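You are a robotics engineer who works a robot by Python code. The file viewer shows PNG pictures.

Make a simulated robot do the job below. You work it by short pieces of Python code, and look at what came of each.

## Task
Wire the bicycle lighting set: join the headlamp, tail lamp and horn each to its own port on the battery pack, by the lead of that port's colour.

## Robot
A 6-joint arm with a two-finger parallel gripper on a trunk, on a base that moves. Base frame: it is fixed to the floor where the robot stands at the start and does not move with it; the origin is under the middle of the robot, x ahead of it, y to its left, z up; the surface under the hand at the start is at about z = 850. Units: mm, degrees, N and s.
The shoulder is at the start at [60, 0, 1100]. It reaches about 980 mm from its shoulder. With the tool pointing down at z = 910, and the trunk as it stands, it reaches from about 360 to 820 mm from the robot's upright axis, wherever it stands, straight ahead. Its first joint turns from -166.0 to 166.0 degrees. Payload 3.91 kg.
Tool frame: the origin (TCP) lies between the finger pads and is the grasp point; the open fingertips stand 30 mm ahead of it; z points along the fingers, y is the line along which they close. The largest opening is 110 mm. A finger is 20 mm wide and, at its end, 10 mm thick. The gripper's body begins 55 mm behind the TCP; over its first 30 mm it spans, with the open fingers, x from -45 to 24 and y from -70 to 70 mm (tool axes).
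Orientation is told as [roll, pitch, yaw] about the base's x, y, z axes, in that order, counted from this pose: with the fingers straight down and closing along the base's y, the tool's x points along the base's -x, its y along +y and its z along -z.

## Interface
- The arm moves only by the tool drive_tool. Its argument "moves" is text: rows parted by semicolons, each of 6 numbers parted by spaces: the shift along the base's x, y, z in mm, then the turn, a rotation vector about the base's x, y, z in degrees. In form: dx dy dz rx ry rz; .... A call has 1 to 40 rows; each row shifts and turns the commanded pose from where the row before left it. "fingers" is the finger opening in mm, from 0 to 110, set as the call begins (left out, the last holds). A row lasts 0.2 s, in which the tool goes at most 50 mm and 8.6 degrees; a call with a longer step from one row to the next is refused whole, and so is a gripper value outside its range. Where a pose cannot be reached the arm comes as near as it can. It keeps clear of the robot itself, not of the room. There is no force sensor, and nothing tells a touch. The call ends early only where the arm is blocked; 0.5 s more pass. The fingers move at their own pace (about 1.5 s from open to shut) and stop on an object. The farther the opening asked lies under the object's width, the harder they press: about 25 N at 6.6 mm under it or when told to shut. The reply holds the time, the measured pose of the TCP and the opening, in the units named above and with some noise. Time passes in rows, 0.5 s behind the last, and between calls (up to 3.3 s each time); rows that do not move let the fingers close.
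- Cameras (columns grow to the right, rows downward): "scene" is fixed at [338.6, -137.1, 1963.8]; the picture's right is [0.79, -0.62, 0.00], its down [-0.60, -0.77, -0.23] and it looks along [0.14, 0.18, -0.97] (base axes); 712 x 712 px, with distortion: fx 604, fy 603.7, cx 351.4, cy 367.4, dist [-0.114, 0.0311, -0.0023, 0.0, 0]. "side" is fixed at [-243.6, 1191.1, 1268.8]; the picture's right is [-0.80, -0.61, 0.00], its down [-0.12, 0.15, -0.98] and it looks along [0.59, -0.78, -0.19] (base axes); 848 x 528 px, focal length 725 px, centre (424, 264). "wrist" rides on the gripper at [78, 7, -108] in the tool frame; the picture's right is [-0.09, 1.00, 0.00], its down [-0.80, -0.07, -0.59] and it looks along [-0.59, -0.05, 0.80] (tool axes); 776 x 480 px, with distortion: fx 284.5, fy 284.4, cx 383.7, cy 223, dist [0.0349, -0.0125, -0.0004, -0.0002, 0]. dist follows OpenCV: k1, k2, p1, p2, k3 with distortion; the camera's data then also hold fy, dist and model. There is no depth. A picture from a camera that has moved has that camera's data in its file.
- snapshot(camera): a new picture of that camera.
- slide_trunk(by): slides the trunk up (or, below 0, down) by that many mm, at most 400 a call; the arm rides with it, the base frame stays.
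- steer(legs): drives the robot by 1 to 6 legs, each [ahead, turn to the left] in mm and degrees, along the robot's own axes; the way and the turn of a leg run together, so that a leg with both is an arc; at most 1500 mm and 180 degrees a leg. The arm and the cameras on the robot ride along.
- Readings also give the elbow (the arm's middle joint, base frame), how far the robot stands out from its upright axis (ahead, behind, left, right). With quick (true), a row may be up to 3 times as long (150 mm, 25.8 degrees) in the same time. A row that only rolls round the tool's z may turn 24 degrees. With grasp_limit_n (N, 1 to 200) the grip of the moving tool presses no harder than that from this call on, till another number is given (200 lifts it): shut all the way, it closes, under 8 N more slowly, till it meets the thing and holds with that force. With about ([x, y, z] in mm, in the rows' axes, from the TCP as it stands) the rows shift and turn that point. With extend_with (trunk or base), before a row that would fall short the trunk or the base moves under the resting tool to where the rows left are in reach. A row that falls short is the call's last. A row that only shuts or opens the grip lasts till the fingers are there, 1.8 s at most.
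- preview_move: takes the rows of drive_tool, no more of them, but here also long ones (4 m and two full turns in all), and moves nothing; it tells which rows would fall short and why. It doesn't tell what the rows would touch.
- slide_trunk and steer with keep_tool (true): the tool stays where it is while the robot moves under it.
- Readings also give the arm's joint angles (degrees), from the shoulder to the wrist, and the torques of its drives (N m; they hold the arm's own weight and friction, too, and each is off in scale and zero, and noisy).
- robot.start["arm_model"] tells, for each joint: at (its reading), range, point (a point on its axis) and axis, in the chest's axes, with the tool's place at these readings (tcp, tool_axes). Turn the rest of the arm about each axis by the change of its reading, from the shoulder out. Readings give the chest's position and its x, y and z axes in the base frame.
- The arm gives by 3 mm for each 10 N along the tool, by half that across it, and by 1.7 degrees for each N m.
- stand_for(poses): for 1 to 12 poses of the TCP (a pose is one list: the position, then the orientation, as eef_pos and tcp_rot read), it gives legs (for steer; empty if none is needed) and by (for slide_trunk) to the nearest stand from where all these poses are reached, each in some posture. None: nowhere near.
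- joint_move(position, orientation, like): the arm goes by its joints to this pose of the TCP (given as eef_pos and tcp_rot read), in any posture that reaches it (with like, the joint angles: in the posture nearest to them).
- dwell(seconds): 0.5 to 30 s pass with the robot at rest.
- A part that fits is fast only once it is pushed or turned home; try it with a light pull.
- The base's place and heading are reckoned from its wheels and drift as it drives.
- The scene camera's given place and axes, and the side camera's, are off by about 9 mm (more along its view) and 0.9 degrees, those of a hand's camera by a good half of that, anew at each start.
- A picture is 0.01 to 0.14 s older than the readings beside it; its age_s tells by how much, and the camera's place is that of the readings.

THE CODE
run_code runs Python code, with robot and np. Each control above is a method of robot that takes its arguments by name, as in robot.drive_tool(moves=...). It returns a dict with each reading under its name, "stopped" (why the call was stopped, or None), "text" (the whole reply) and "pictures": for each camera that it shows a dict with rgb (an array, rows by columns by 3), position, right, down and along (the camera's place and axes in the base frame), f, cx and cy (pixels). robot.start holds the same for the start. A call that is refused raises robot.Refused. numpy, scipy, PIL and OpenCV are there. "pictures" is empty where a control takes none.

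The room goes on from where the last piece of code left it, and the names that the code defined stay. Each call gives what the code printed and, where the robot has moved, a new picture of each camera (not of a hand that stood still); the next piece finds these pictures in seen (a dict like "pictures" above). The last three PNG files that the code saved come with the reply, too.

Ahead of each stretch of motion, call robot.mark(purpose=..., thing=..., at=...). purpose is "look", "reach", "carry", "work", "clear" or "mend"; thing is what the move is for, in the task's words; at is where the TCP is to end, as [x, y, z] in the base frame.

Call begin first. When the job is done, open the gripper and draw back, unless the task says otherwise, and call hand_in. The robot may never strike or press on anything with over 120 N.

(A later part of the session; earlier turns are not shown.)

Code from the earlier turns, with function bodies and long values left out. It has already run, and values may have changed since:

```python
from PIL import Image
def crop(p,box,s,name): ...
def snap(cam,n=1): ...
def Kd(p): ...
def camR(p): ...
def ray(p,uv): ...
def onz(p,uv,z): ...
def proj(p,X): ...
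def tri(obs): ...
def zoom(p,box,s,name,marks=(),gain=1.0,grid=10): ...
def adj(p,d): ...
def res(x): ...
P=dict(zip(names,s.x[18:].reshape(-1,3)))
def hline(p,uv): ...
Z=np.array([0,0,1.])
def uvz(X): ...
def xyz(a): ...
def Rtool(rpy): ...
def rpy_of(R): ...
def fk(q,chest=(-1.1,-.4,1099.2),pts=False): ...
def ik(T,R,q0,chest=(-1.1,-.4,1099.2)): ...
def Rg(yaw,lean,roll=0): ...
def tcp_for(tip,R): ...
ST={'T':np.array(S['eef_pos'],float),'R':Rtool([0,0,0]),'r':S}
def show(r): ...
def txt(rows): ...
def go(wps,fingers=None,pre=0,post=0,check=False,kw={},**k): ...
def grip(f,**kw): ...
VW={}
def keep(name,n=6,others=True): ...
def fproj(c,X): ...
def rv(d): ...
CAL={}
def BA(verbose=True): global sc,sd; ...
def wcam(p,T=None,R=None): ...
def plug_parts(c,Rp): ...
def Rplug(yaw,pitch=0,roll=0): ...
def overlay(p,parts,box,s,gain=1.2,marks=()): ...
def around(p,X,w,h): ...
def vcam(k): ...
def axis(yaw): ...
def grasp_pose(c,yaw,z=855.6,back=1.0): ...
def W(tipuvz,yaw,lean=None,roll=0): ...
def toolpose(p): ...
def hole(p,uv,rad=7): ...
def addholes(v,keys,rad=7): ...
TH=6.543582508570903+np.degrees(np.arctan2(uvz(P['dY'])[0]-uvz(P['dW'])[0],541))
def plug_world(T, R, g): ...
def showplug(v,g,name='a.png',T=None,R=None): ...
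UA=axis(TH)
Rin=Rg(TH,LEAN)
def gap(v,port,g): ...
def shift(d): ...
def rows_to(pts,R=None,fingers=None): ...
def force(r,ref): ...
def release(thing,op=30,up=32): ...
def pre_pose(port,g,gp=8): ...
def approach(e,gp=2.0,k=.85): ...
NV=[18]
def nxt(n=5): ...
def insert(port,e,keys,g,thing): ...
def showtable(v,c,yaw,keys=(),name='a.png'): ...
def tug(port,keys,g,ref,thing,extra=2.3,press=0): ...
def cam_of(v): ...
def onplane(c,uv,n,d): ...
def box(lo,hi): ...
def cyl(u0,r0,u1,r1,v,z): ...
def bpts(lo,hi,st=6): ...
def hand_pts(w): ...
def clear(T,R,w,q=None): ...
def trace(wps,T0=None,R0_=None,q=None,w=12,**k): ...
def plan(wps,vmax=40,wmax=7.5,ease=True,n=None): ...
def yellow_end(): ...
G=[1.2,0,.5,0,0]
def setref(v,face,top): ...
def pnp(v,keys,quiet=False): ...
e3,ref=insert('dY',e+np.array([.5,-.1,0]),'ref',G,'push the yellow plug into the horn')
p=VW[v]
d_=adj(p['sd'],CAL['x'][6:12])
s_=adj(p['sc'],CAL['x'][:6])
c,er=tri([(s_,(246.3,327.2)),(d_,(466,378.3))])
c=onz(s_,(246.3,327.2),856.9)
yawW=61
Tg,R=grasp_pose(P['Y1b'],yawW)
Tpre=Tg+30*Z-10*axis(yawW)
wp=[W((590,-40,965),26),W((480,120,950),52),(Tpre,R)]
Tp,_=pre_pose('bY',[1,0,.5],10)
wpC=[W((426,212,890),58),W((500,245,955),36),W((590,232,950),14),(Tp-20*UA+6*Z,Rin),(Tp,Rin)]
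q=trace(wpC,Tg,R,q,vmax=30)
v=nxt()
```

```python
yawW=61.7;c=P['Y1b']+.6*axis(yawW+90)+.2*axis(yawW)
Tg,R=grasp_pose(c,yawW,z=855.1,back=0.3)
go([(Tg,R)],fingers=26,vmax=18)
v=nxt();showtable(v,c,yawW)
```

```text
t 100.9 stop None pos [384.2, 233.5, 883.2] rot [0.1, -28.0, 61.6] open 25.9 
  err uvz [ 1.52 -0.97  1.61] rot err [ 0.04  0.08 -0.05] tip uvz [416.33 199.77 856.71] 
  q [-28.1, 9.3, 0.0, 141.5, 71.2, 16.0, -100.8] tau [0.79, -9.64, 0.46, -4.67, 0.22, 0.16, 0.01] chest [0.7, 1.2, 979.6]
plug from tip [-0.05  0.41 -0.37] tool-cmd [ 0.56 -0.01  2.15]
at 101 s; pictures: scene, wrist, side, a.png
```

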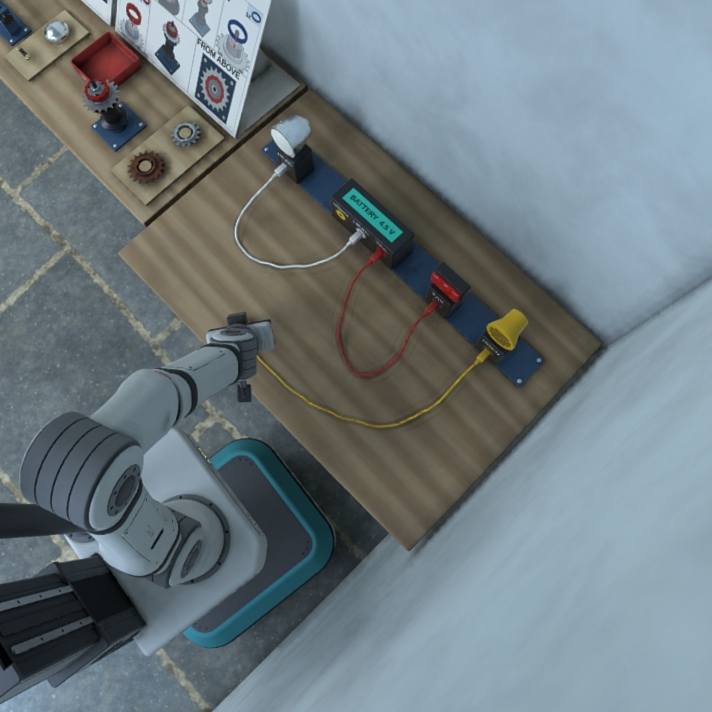

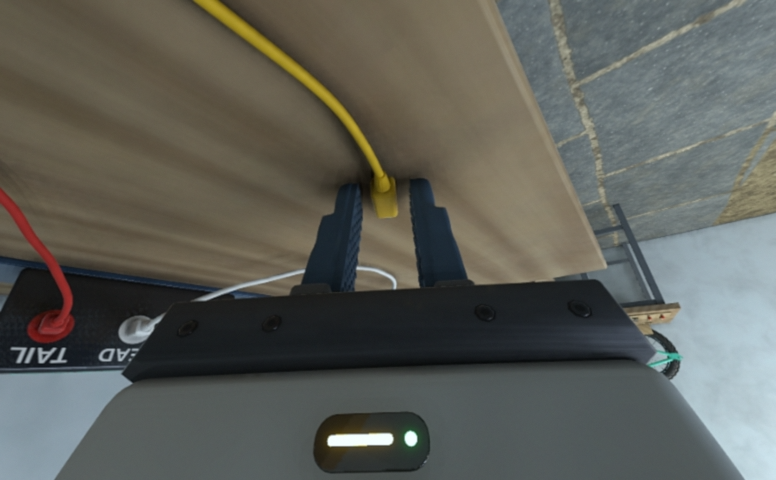

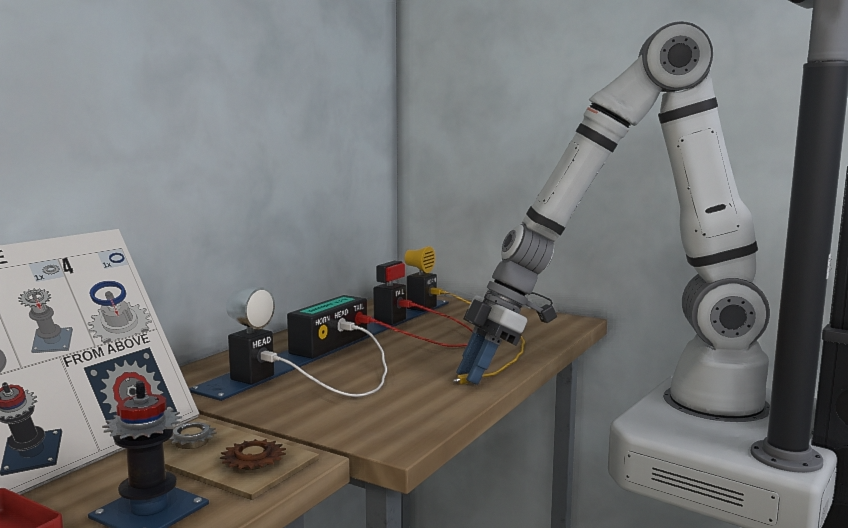

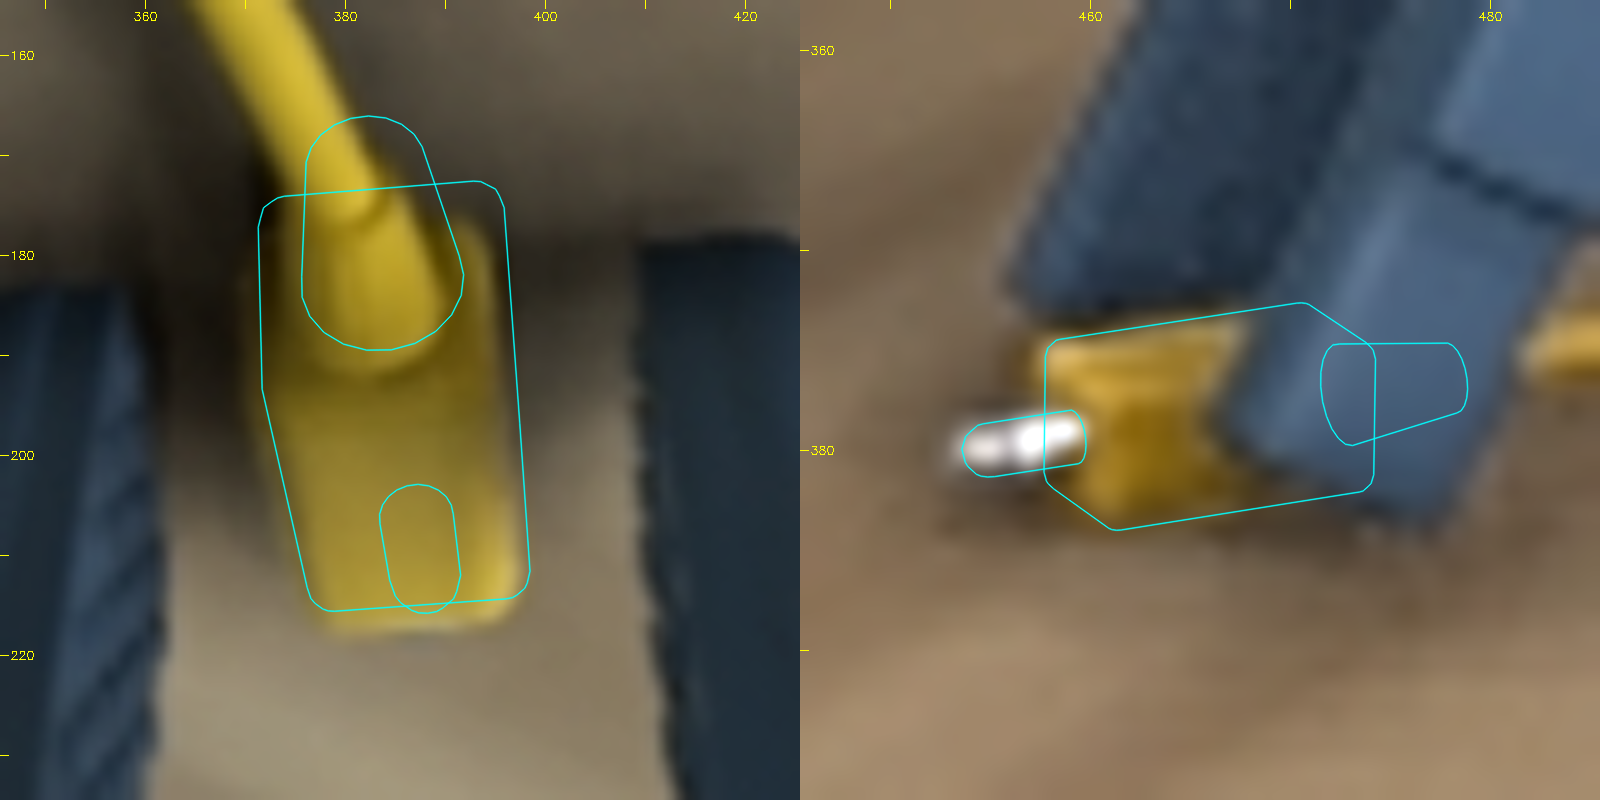

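```python
grip(0)
v=nxt(4);G=[1.0,0,.6,0,0];showplug(v,G,'b.png')
Tp,_=pre_pose('bY',G,11)
wpC=[W((426,212,890),58),W((500,245,955),36),W((590,232,950),14),(Tp-20*UA+6*Z,Rin),(Tp,Rin)]
robot.mark(purpose='carry',thing='yellow lead, second plug, to the HORN port of the battery pack',at=Tp.round(1).tolist())
if ST['r']['opening']>10:
    go(wpC,vmax=[28,32,32,28,14],post=1)
    v=nxt();pnp(v,['bY']);e=gap(v,'bY',G);showplug(v,G)
```

```text
t 101.6 stop None pos [384.3, 233.5, 882.9] rot [0.1, -28.0, 61.6] open 12.0 
  err uvz [ 1.62 -0.98  1.31] rot err [ 0.04  0.08 -0.05] tip uvz [416.43 199.76 856.41] 
  q [-28.1, 9.4, 0.0, 141.5, 71.3, 16.0, -101.0] tau [0.52, -9.88, 0.47, -4.79, 0.11, 0.13, 0.05] chest [0.8, 1.2, 979.6]
t 104.7 stop None pos [618.4, 297.7, 926.7] rot [0.1, -28.2, 6.8] open 12.1 
  err uvz [1.88 0.32 0.58] rot err [ 0.11 -0.19  0.16] tip uvz [662.47 225.4  900.26] 
  q [-31.8, 29.5, 0.0, 99.0, -25.0, 27.9, 44.8] tau [0.2, -18.99, 0.54, -6.69, -0.18, -0.51, 0.0] chest [0.8, 1.2, 979.6]
pnp ['bY'] corr [-0.17  0.95 -0.22  0.01  0.01  0.02] res [ 0.05 -0.02]
pin tip - hole (in, left, up) [-10.14   1.12   0.63] axis yaw,pitch [0.21 0.22] tool-cmd [0.76 0.93 0.48]
at 105 s; pictures: scene, wrist, side, b.png, a.png
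```

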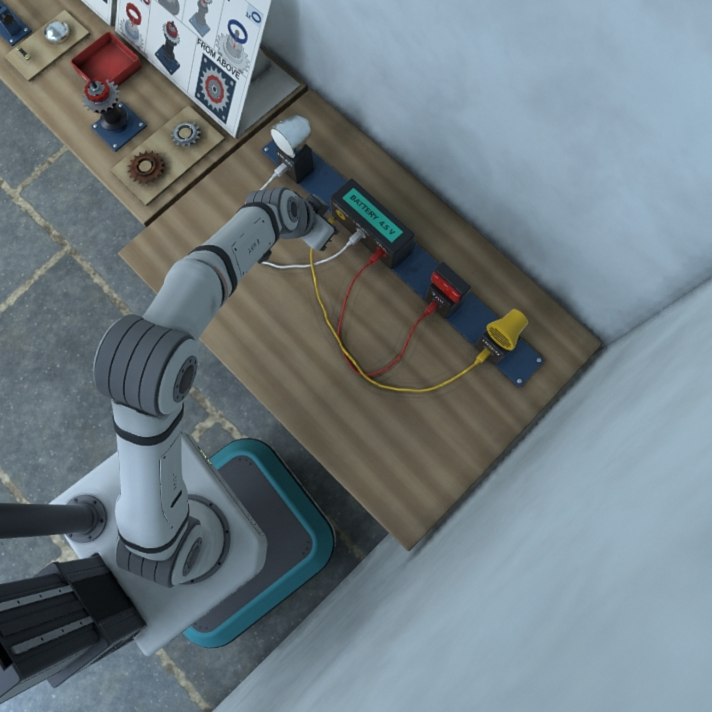

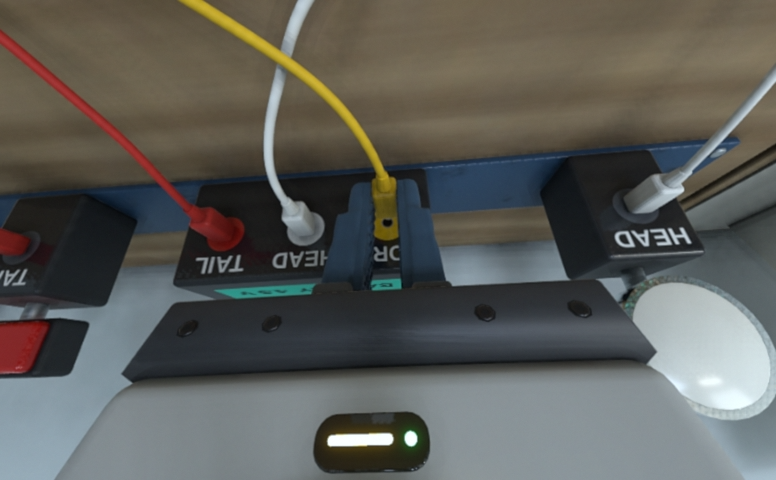

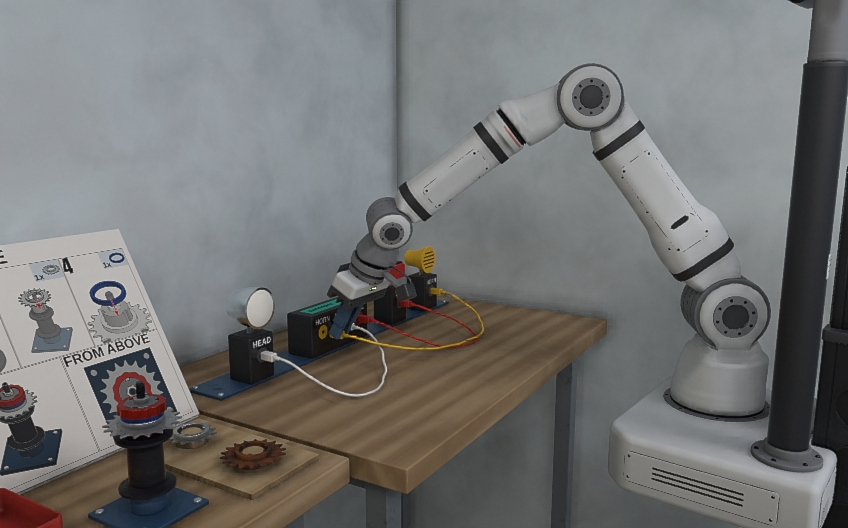

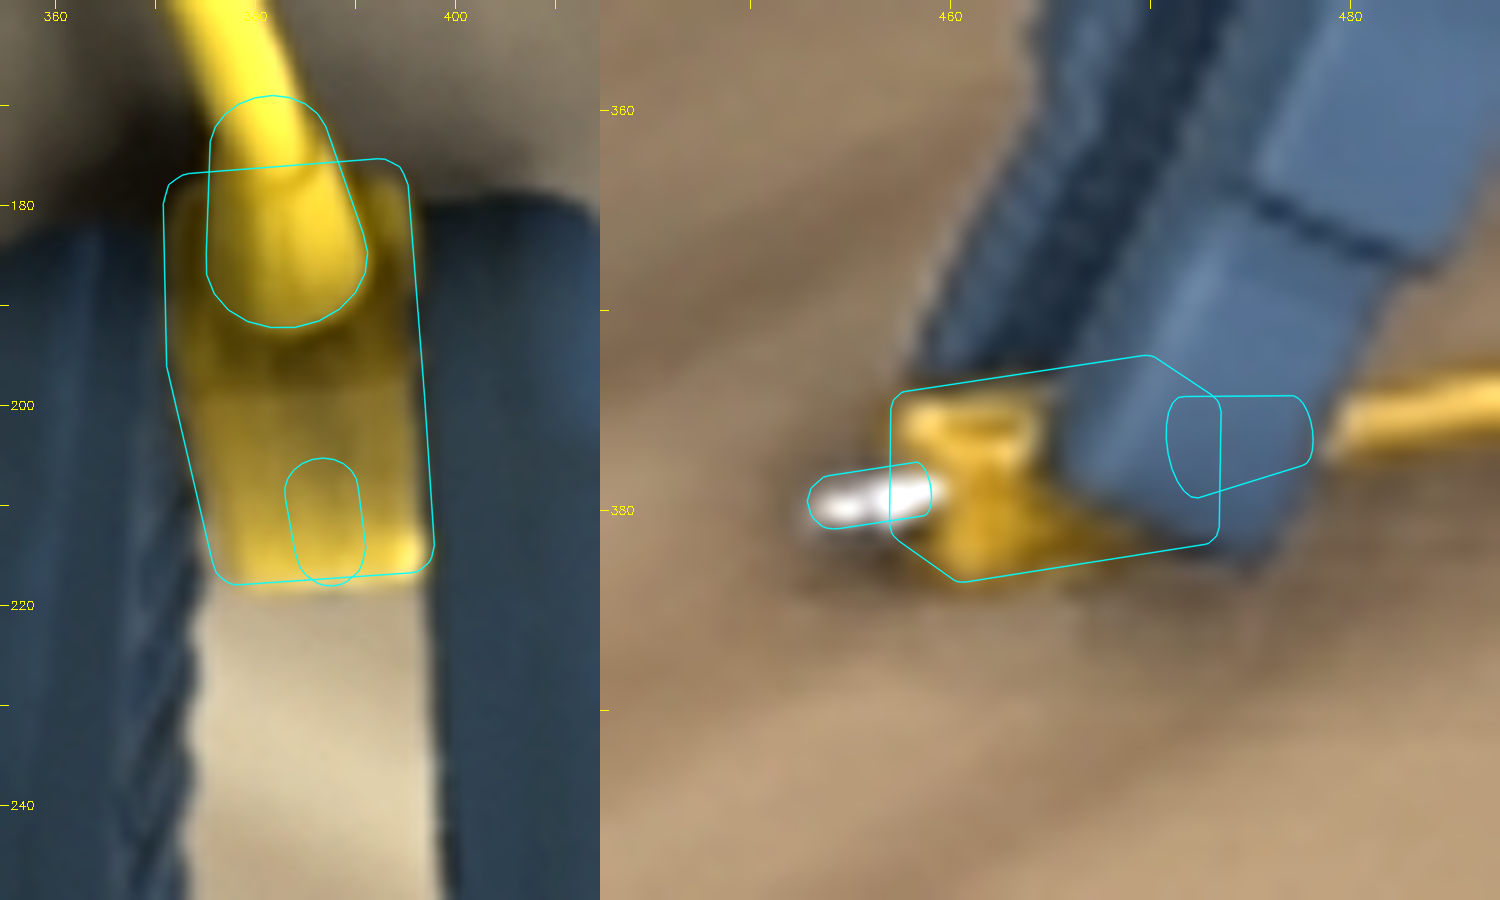

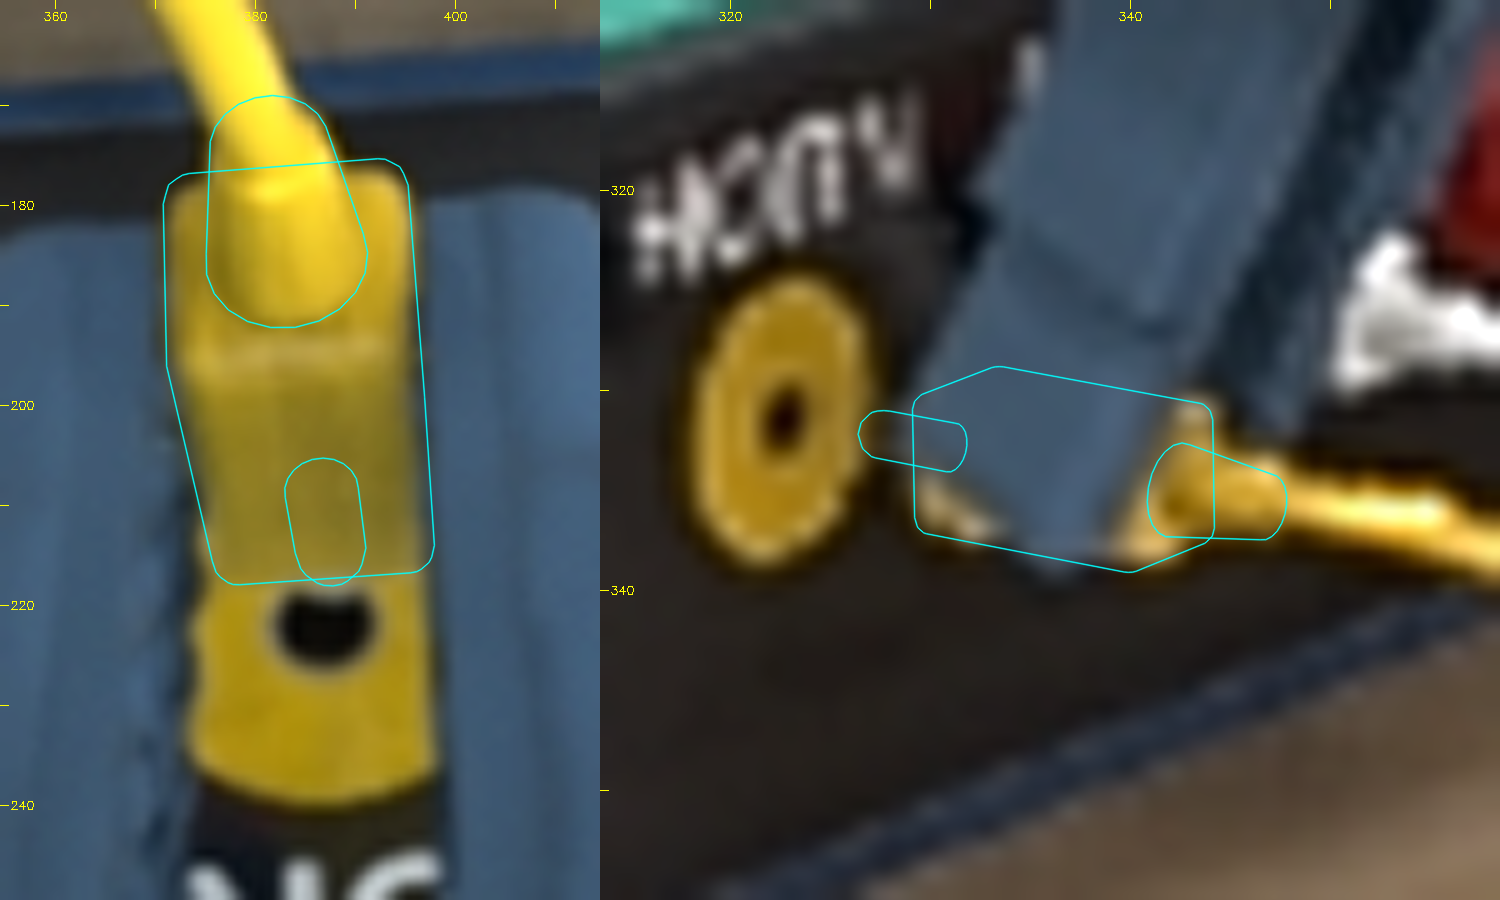

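```python
G=[1.5,0,.9,0,0];e=gap(v,'bY',G)
setref(v,[(210,266),(232,263),(283,260),(303,258),(628,240),(655,238),(678,236)],[])
approach(e,gp=2.5,k=.6)
v=nxt();pnp(v,'ref');e=gap(v,'bY',G);showplug(v,G)
```

```text
pin tip - hole (in, left, up) [-9.65  1.12  0.93] axis yaw,pitch [0.21 0.22] tool-cmd [0.76 0.93 0.48]
t 105.6 stop None pos [623.3, 297.5, 926.6] rot [0.1, -28.0, 6.9] open 12.1 
  err uvz [-0.42  0.22  1.12] rot err [0.09 0.01 0.26] tip uvz [667.23 224.67 900.11] 
  q [-31.5, 30.2, 0.0, 97.9, -24.3, 28.2, 43.8] tau [0.27, -18.39, 0.64, -7.18, -0.29, -0.48, 0.05] chest [0.8, 1.2, 979.6]
ref pnp 7 corr [-0.04  0.75 -0.18  0.03  0.01 -0.01] rms 0.04
pin tip - hole (in, left, up) [-3.57  0.72  0.96] axis yaw,pitch [0.25 0.07] tool-cmd [-0.25  1.16  1.26]
at 106 s; pictures: scene, wrist, side, a.png
```

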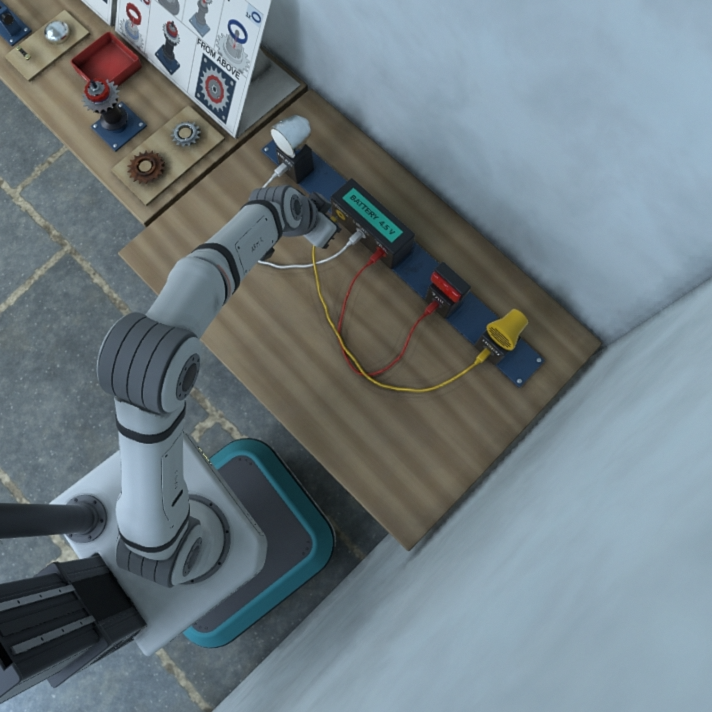

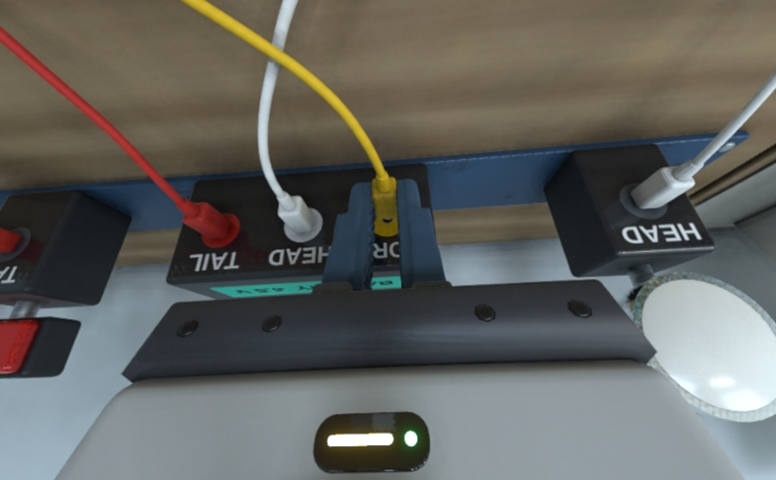

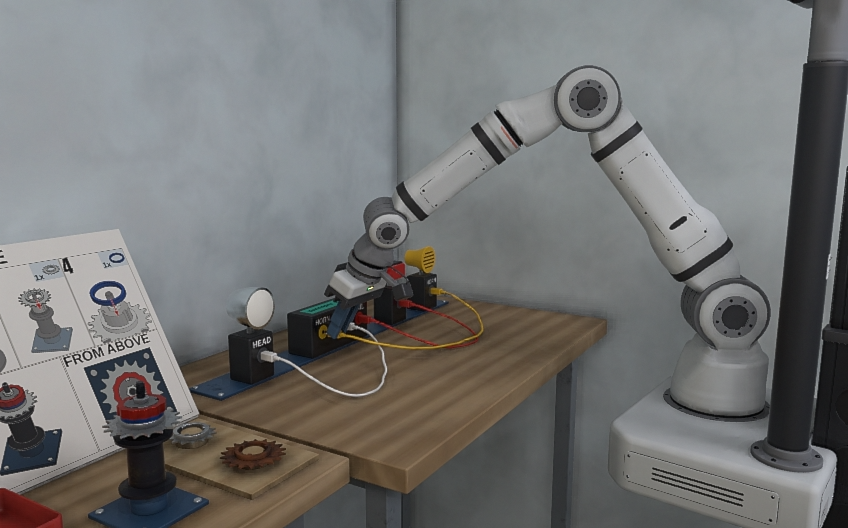

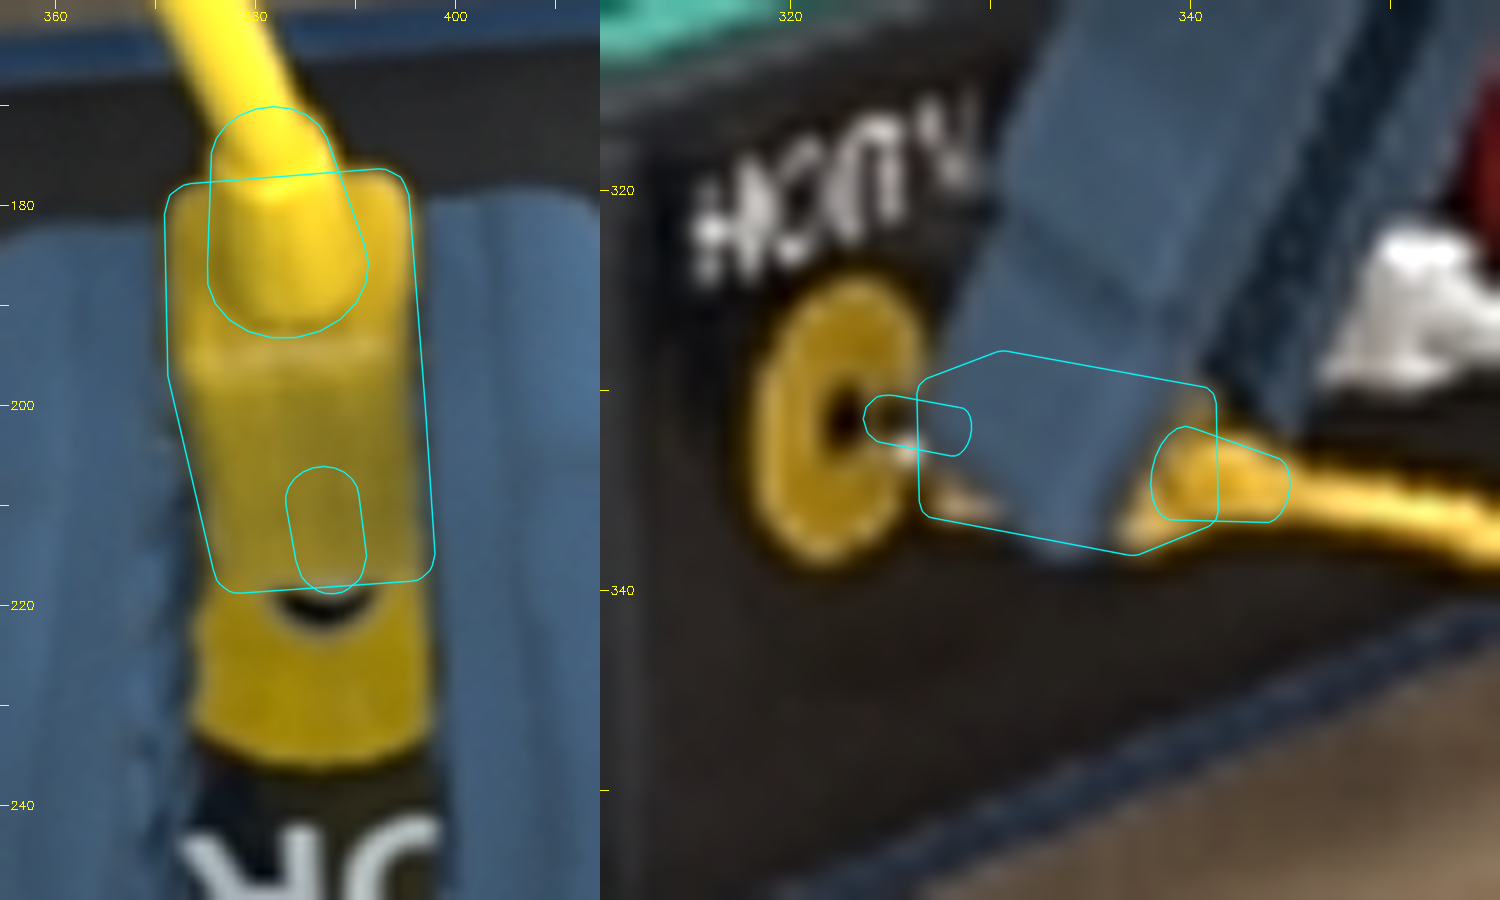

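```python
e3,ref=insert('bY',e+np.array([-.6,0,0]),'ref',G,'push the yellow plug into the HORN port of the battery pack')
```

```text
t 106.7 stop None pos [632.1, 298.7, 926.1] rot [0.1, -27.7, 6.9] open 12.0 
  err uvz [-2.22  0.96  1.51] rot err [0.05 0.31 0.26] tip uvz [675.97 224.86 899.54] 
  q [-30.9, 31.3, 0.0, 96.2, -22.8, 28.8, 41.8] tau [3.35, -19.14, 0.56, -8.84, -0.65, -1.0, -0.01] chest [0.3, 1.3, 979.6]
ref pnp 7 corr [-0.22  0.71 -0.69  0.05  0.01  0.07] rms 0.03
pin tip - hole (in, left, up) [ 4.5  -0.08 -0.41] axis yaw,pitch [ 0.31 -0.2 ] tool-cmd [-2.73  0.89  0.96]
force by the tool (in, left, up) [ 5.46 -2.19 -0.04]
t 107.5 stop None pos [637.7, 298.2, 926.8] rot [0.0, -27.1, 6.9] open 12.0 
  err uvz [-7.51 -0.2   2.21] rot err [-0.11  0.89  0.21] tip uvz [681.19 223.67 900.09] 
  q [-30.6, 32.4, 0.0, 94.1, -21.3, 30.3, 40.1] tau [5.98, -20.61, 0.6, -13.85, -1.65, -3.63, -0.05] chest [-2.2, 0.4, 980.4]
ref pnp 7 corr [ 0.59  0.74 -0.89  0.04  0.01 -0.03] rms 0.05
pin tip - hole (in, left, up) [10.4  -0.04 -0.56] axis yaw,pitch [ 0.23 -0.85] tool-cmd [-7.34  1.04  1.24]
force by the tool (in, left, up) [20.5  -0.99 -0.34]
at 108 s; pictures: scene, wrist, side, a.png
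```

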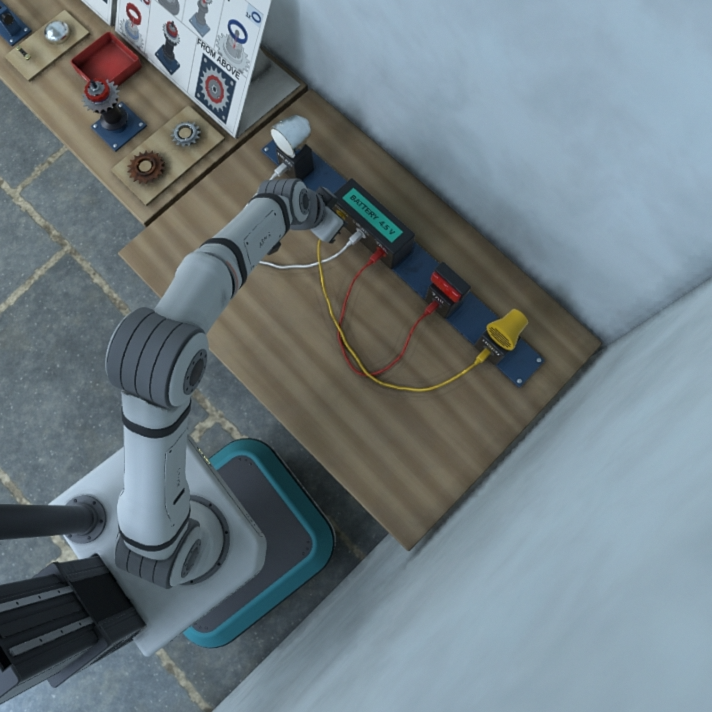

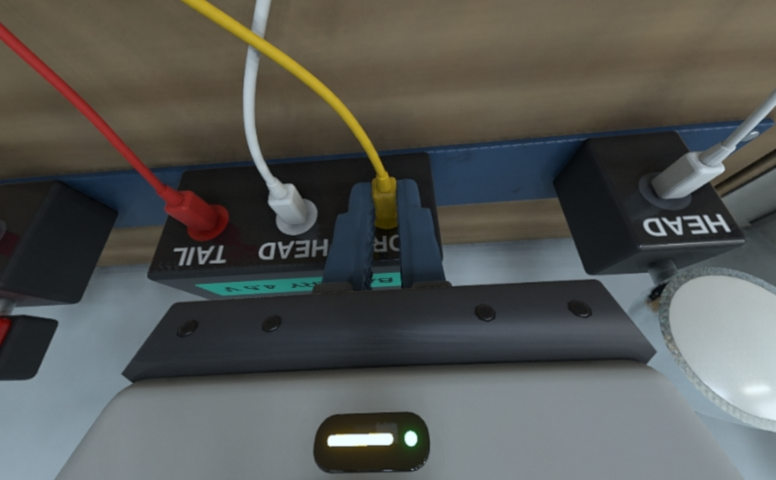

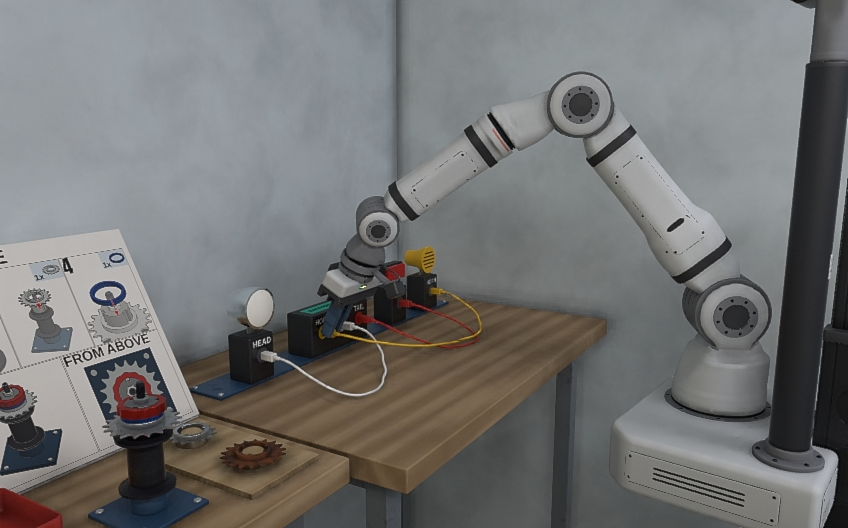

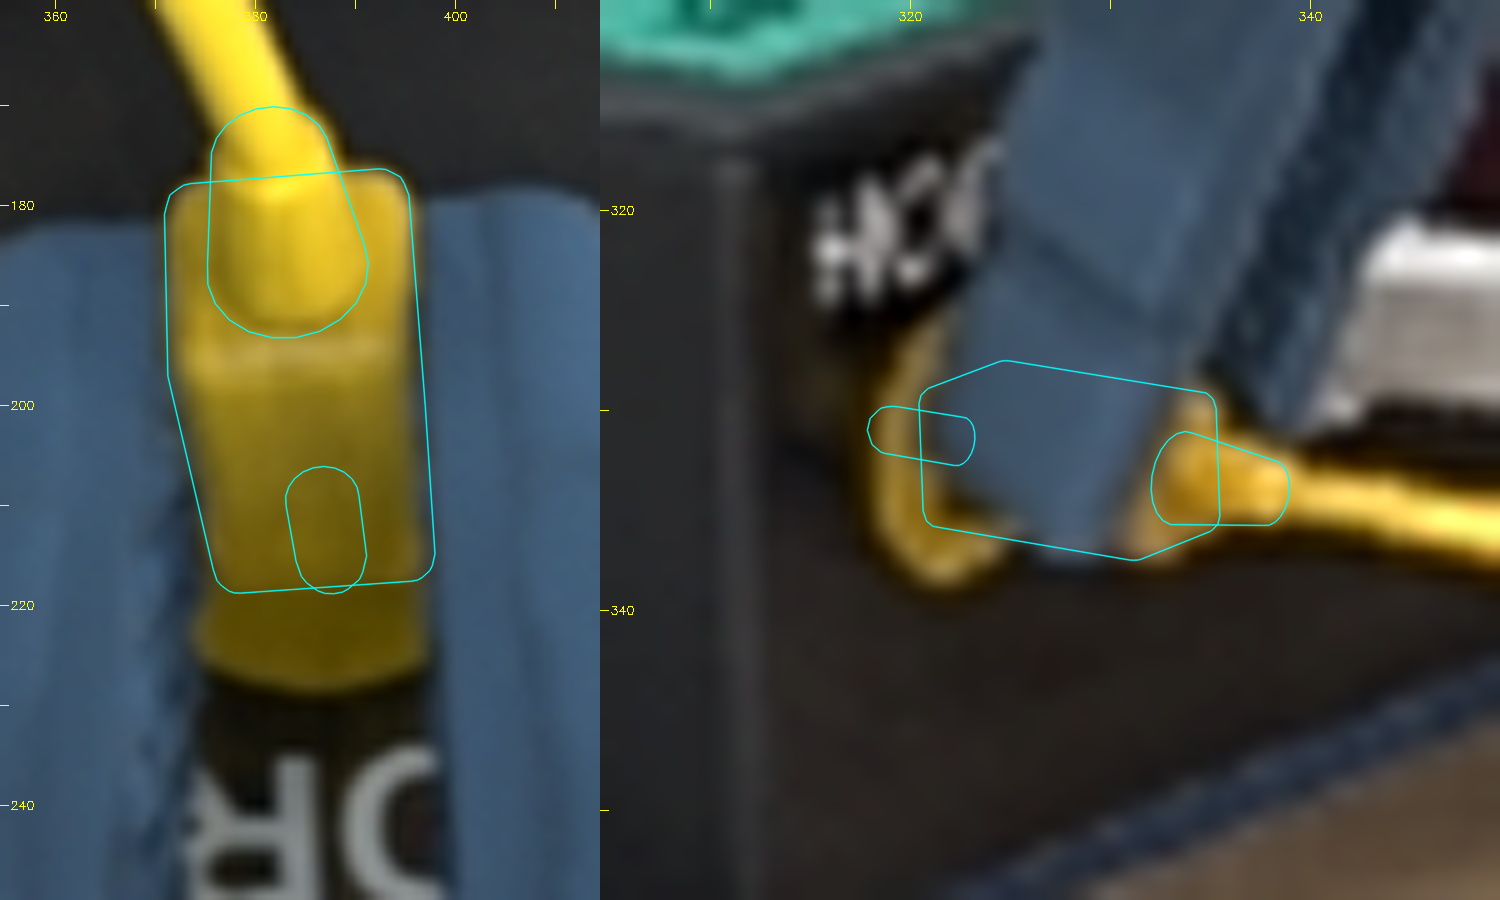

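```python
e=tug('bY','ref',G,ref,'try the yellow plug with a light pull',extra=2.6)
if e[0]>9.9:
    release('yellow plug in the battery pack')
    nxt(4)
    wp=[W((600,205,985),TH),W((530,170,1050),TH)]
    robot.mark(purpose='clear',thing='the wired lighting set',at=wp[-1][0].round(1).tolist())
    go(wp,fingers=90,vmax=40)
    v=nxt(8);p=VW[v]
    zoom(p['sd'],(225,240,495,405),6,'a.png',gain=1.4)
    zoom(p,(100,20,680,260),3,'b.png',gain=1.4,grid=20)
    zoom(p['sc'],(220,110,560,410),4,'c.png',gain=1.3,grid=20)
```

```text
t 108.2 stop None pos [637.7, 299.1, 925.5] rot [0.2, -28.2, 6.8] open 12.0 
  err uvz [2.53 0.72 0.91] rot err [ 0.2  -0.18  0.21] tip uvz [681.81 224.65 899.06] 
  q [-30.8, 31.7, 0.0, 95.5, -23.3, 28.7, 42.2] tau [-0.01, -18.95, 0.58, -6.42, -0.1, -0.13, 0.03] chest [-0.2, -0.6, 979.8]
ref pnp 7 corr [-0.03  0.4  -0.66  0.03  0.01  0.04] rms 0.07
pin tip - hole (in, left, up) [10.37  0.01 -0.42] axis yaw,pitch [0.27 0.24] tool-cmd [2.08 1.01 0.65]
force by the tool (in, left, up) [-2.55 -0.23  0.72]
t 109.9 stop None pos [621.3, 296.3, 954.7] rot [0.2, -28.2, 6.8] open 29.8 
  err uvz [ 0.94 -0.16  1.86] rot err [ 0.2  -0.18  0.21] tip uvz [665.19 223.74 928.26] 
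  q [-31.5, 27.8, 0.0, 97.2, -22.3, 30.9, 41.5] tau [0.73, -18.38, 0.6, -7.38, -0.1, -0.32, -0.05] chest [-0.3, -0.6, 979.9]
t 111.6 stop None pos [493.4, 230.5, 1079.0] rot [-0.3, -28.0, 7.1] open 90.4 
  err uvz [0.54 2.81 2.51] rot err [-0.26 -0.03  0.27] tip uvz [ 530.54  172.75 1052.51] 
  q [-32.9, 1.7, 0.0, 112.5, -18.2, 41.8, 36.9] tau [0.56, -10.07, 0.56, -7.87, -0.18, -0.36, 0.0] chest [-0.5, -0.6, 979.9]
at 112 s; pictures: scene, wrist, side, a.png, b.png, c.png
```

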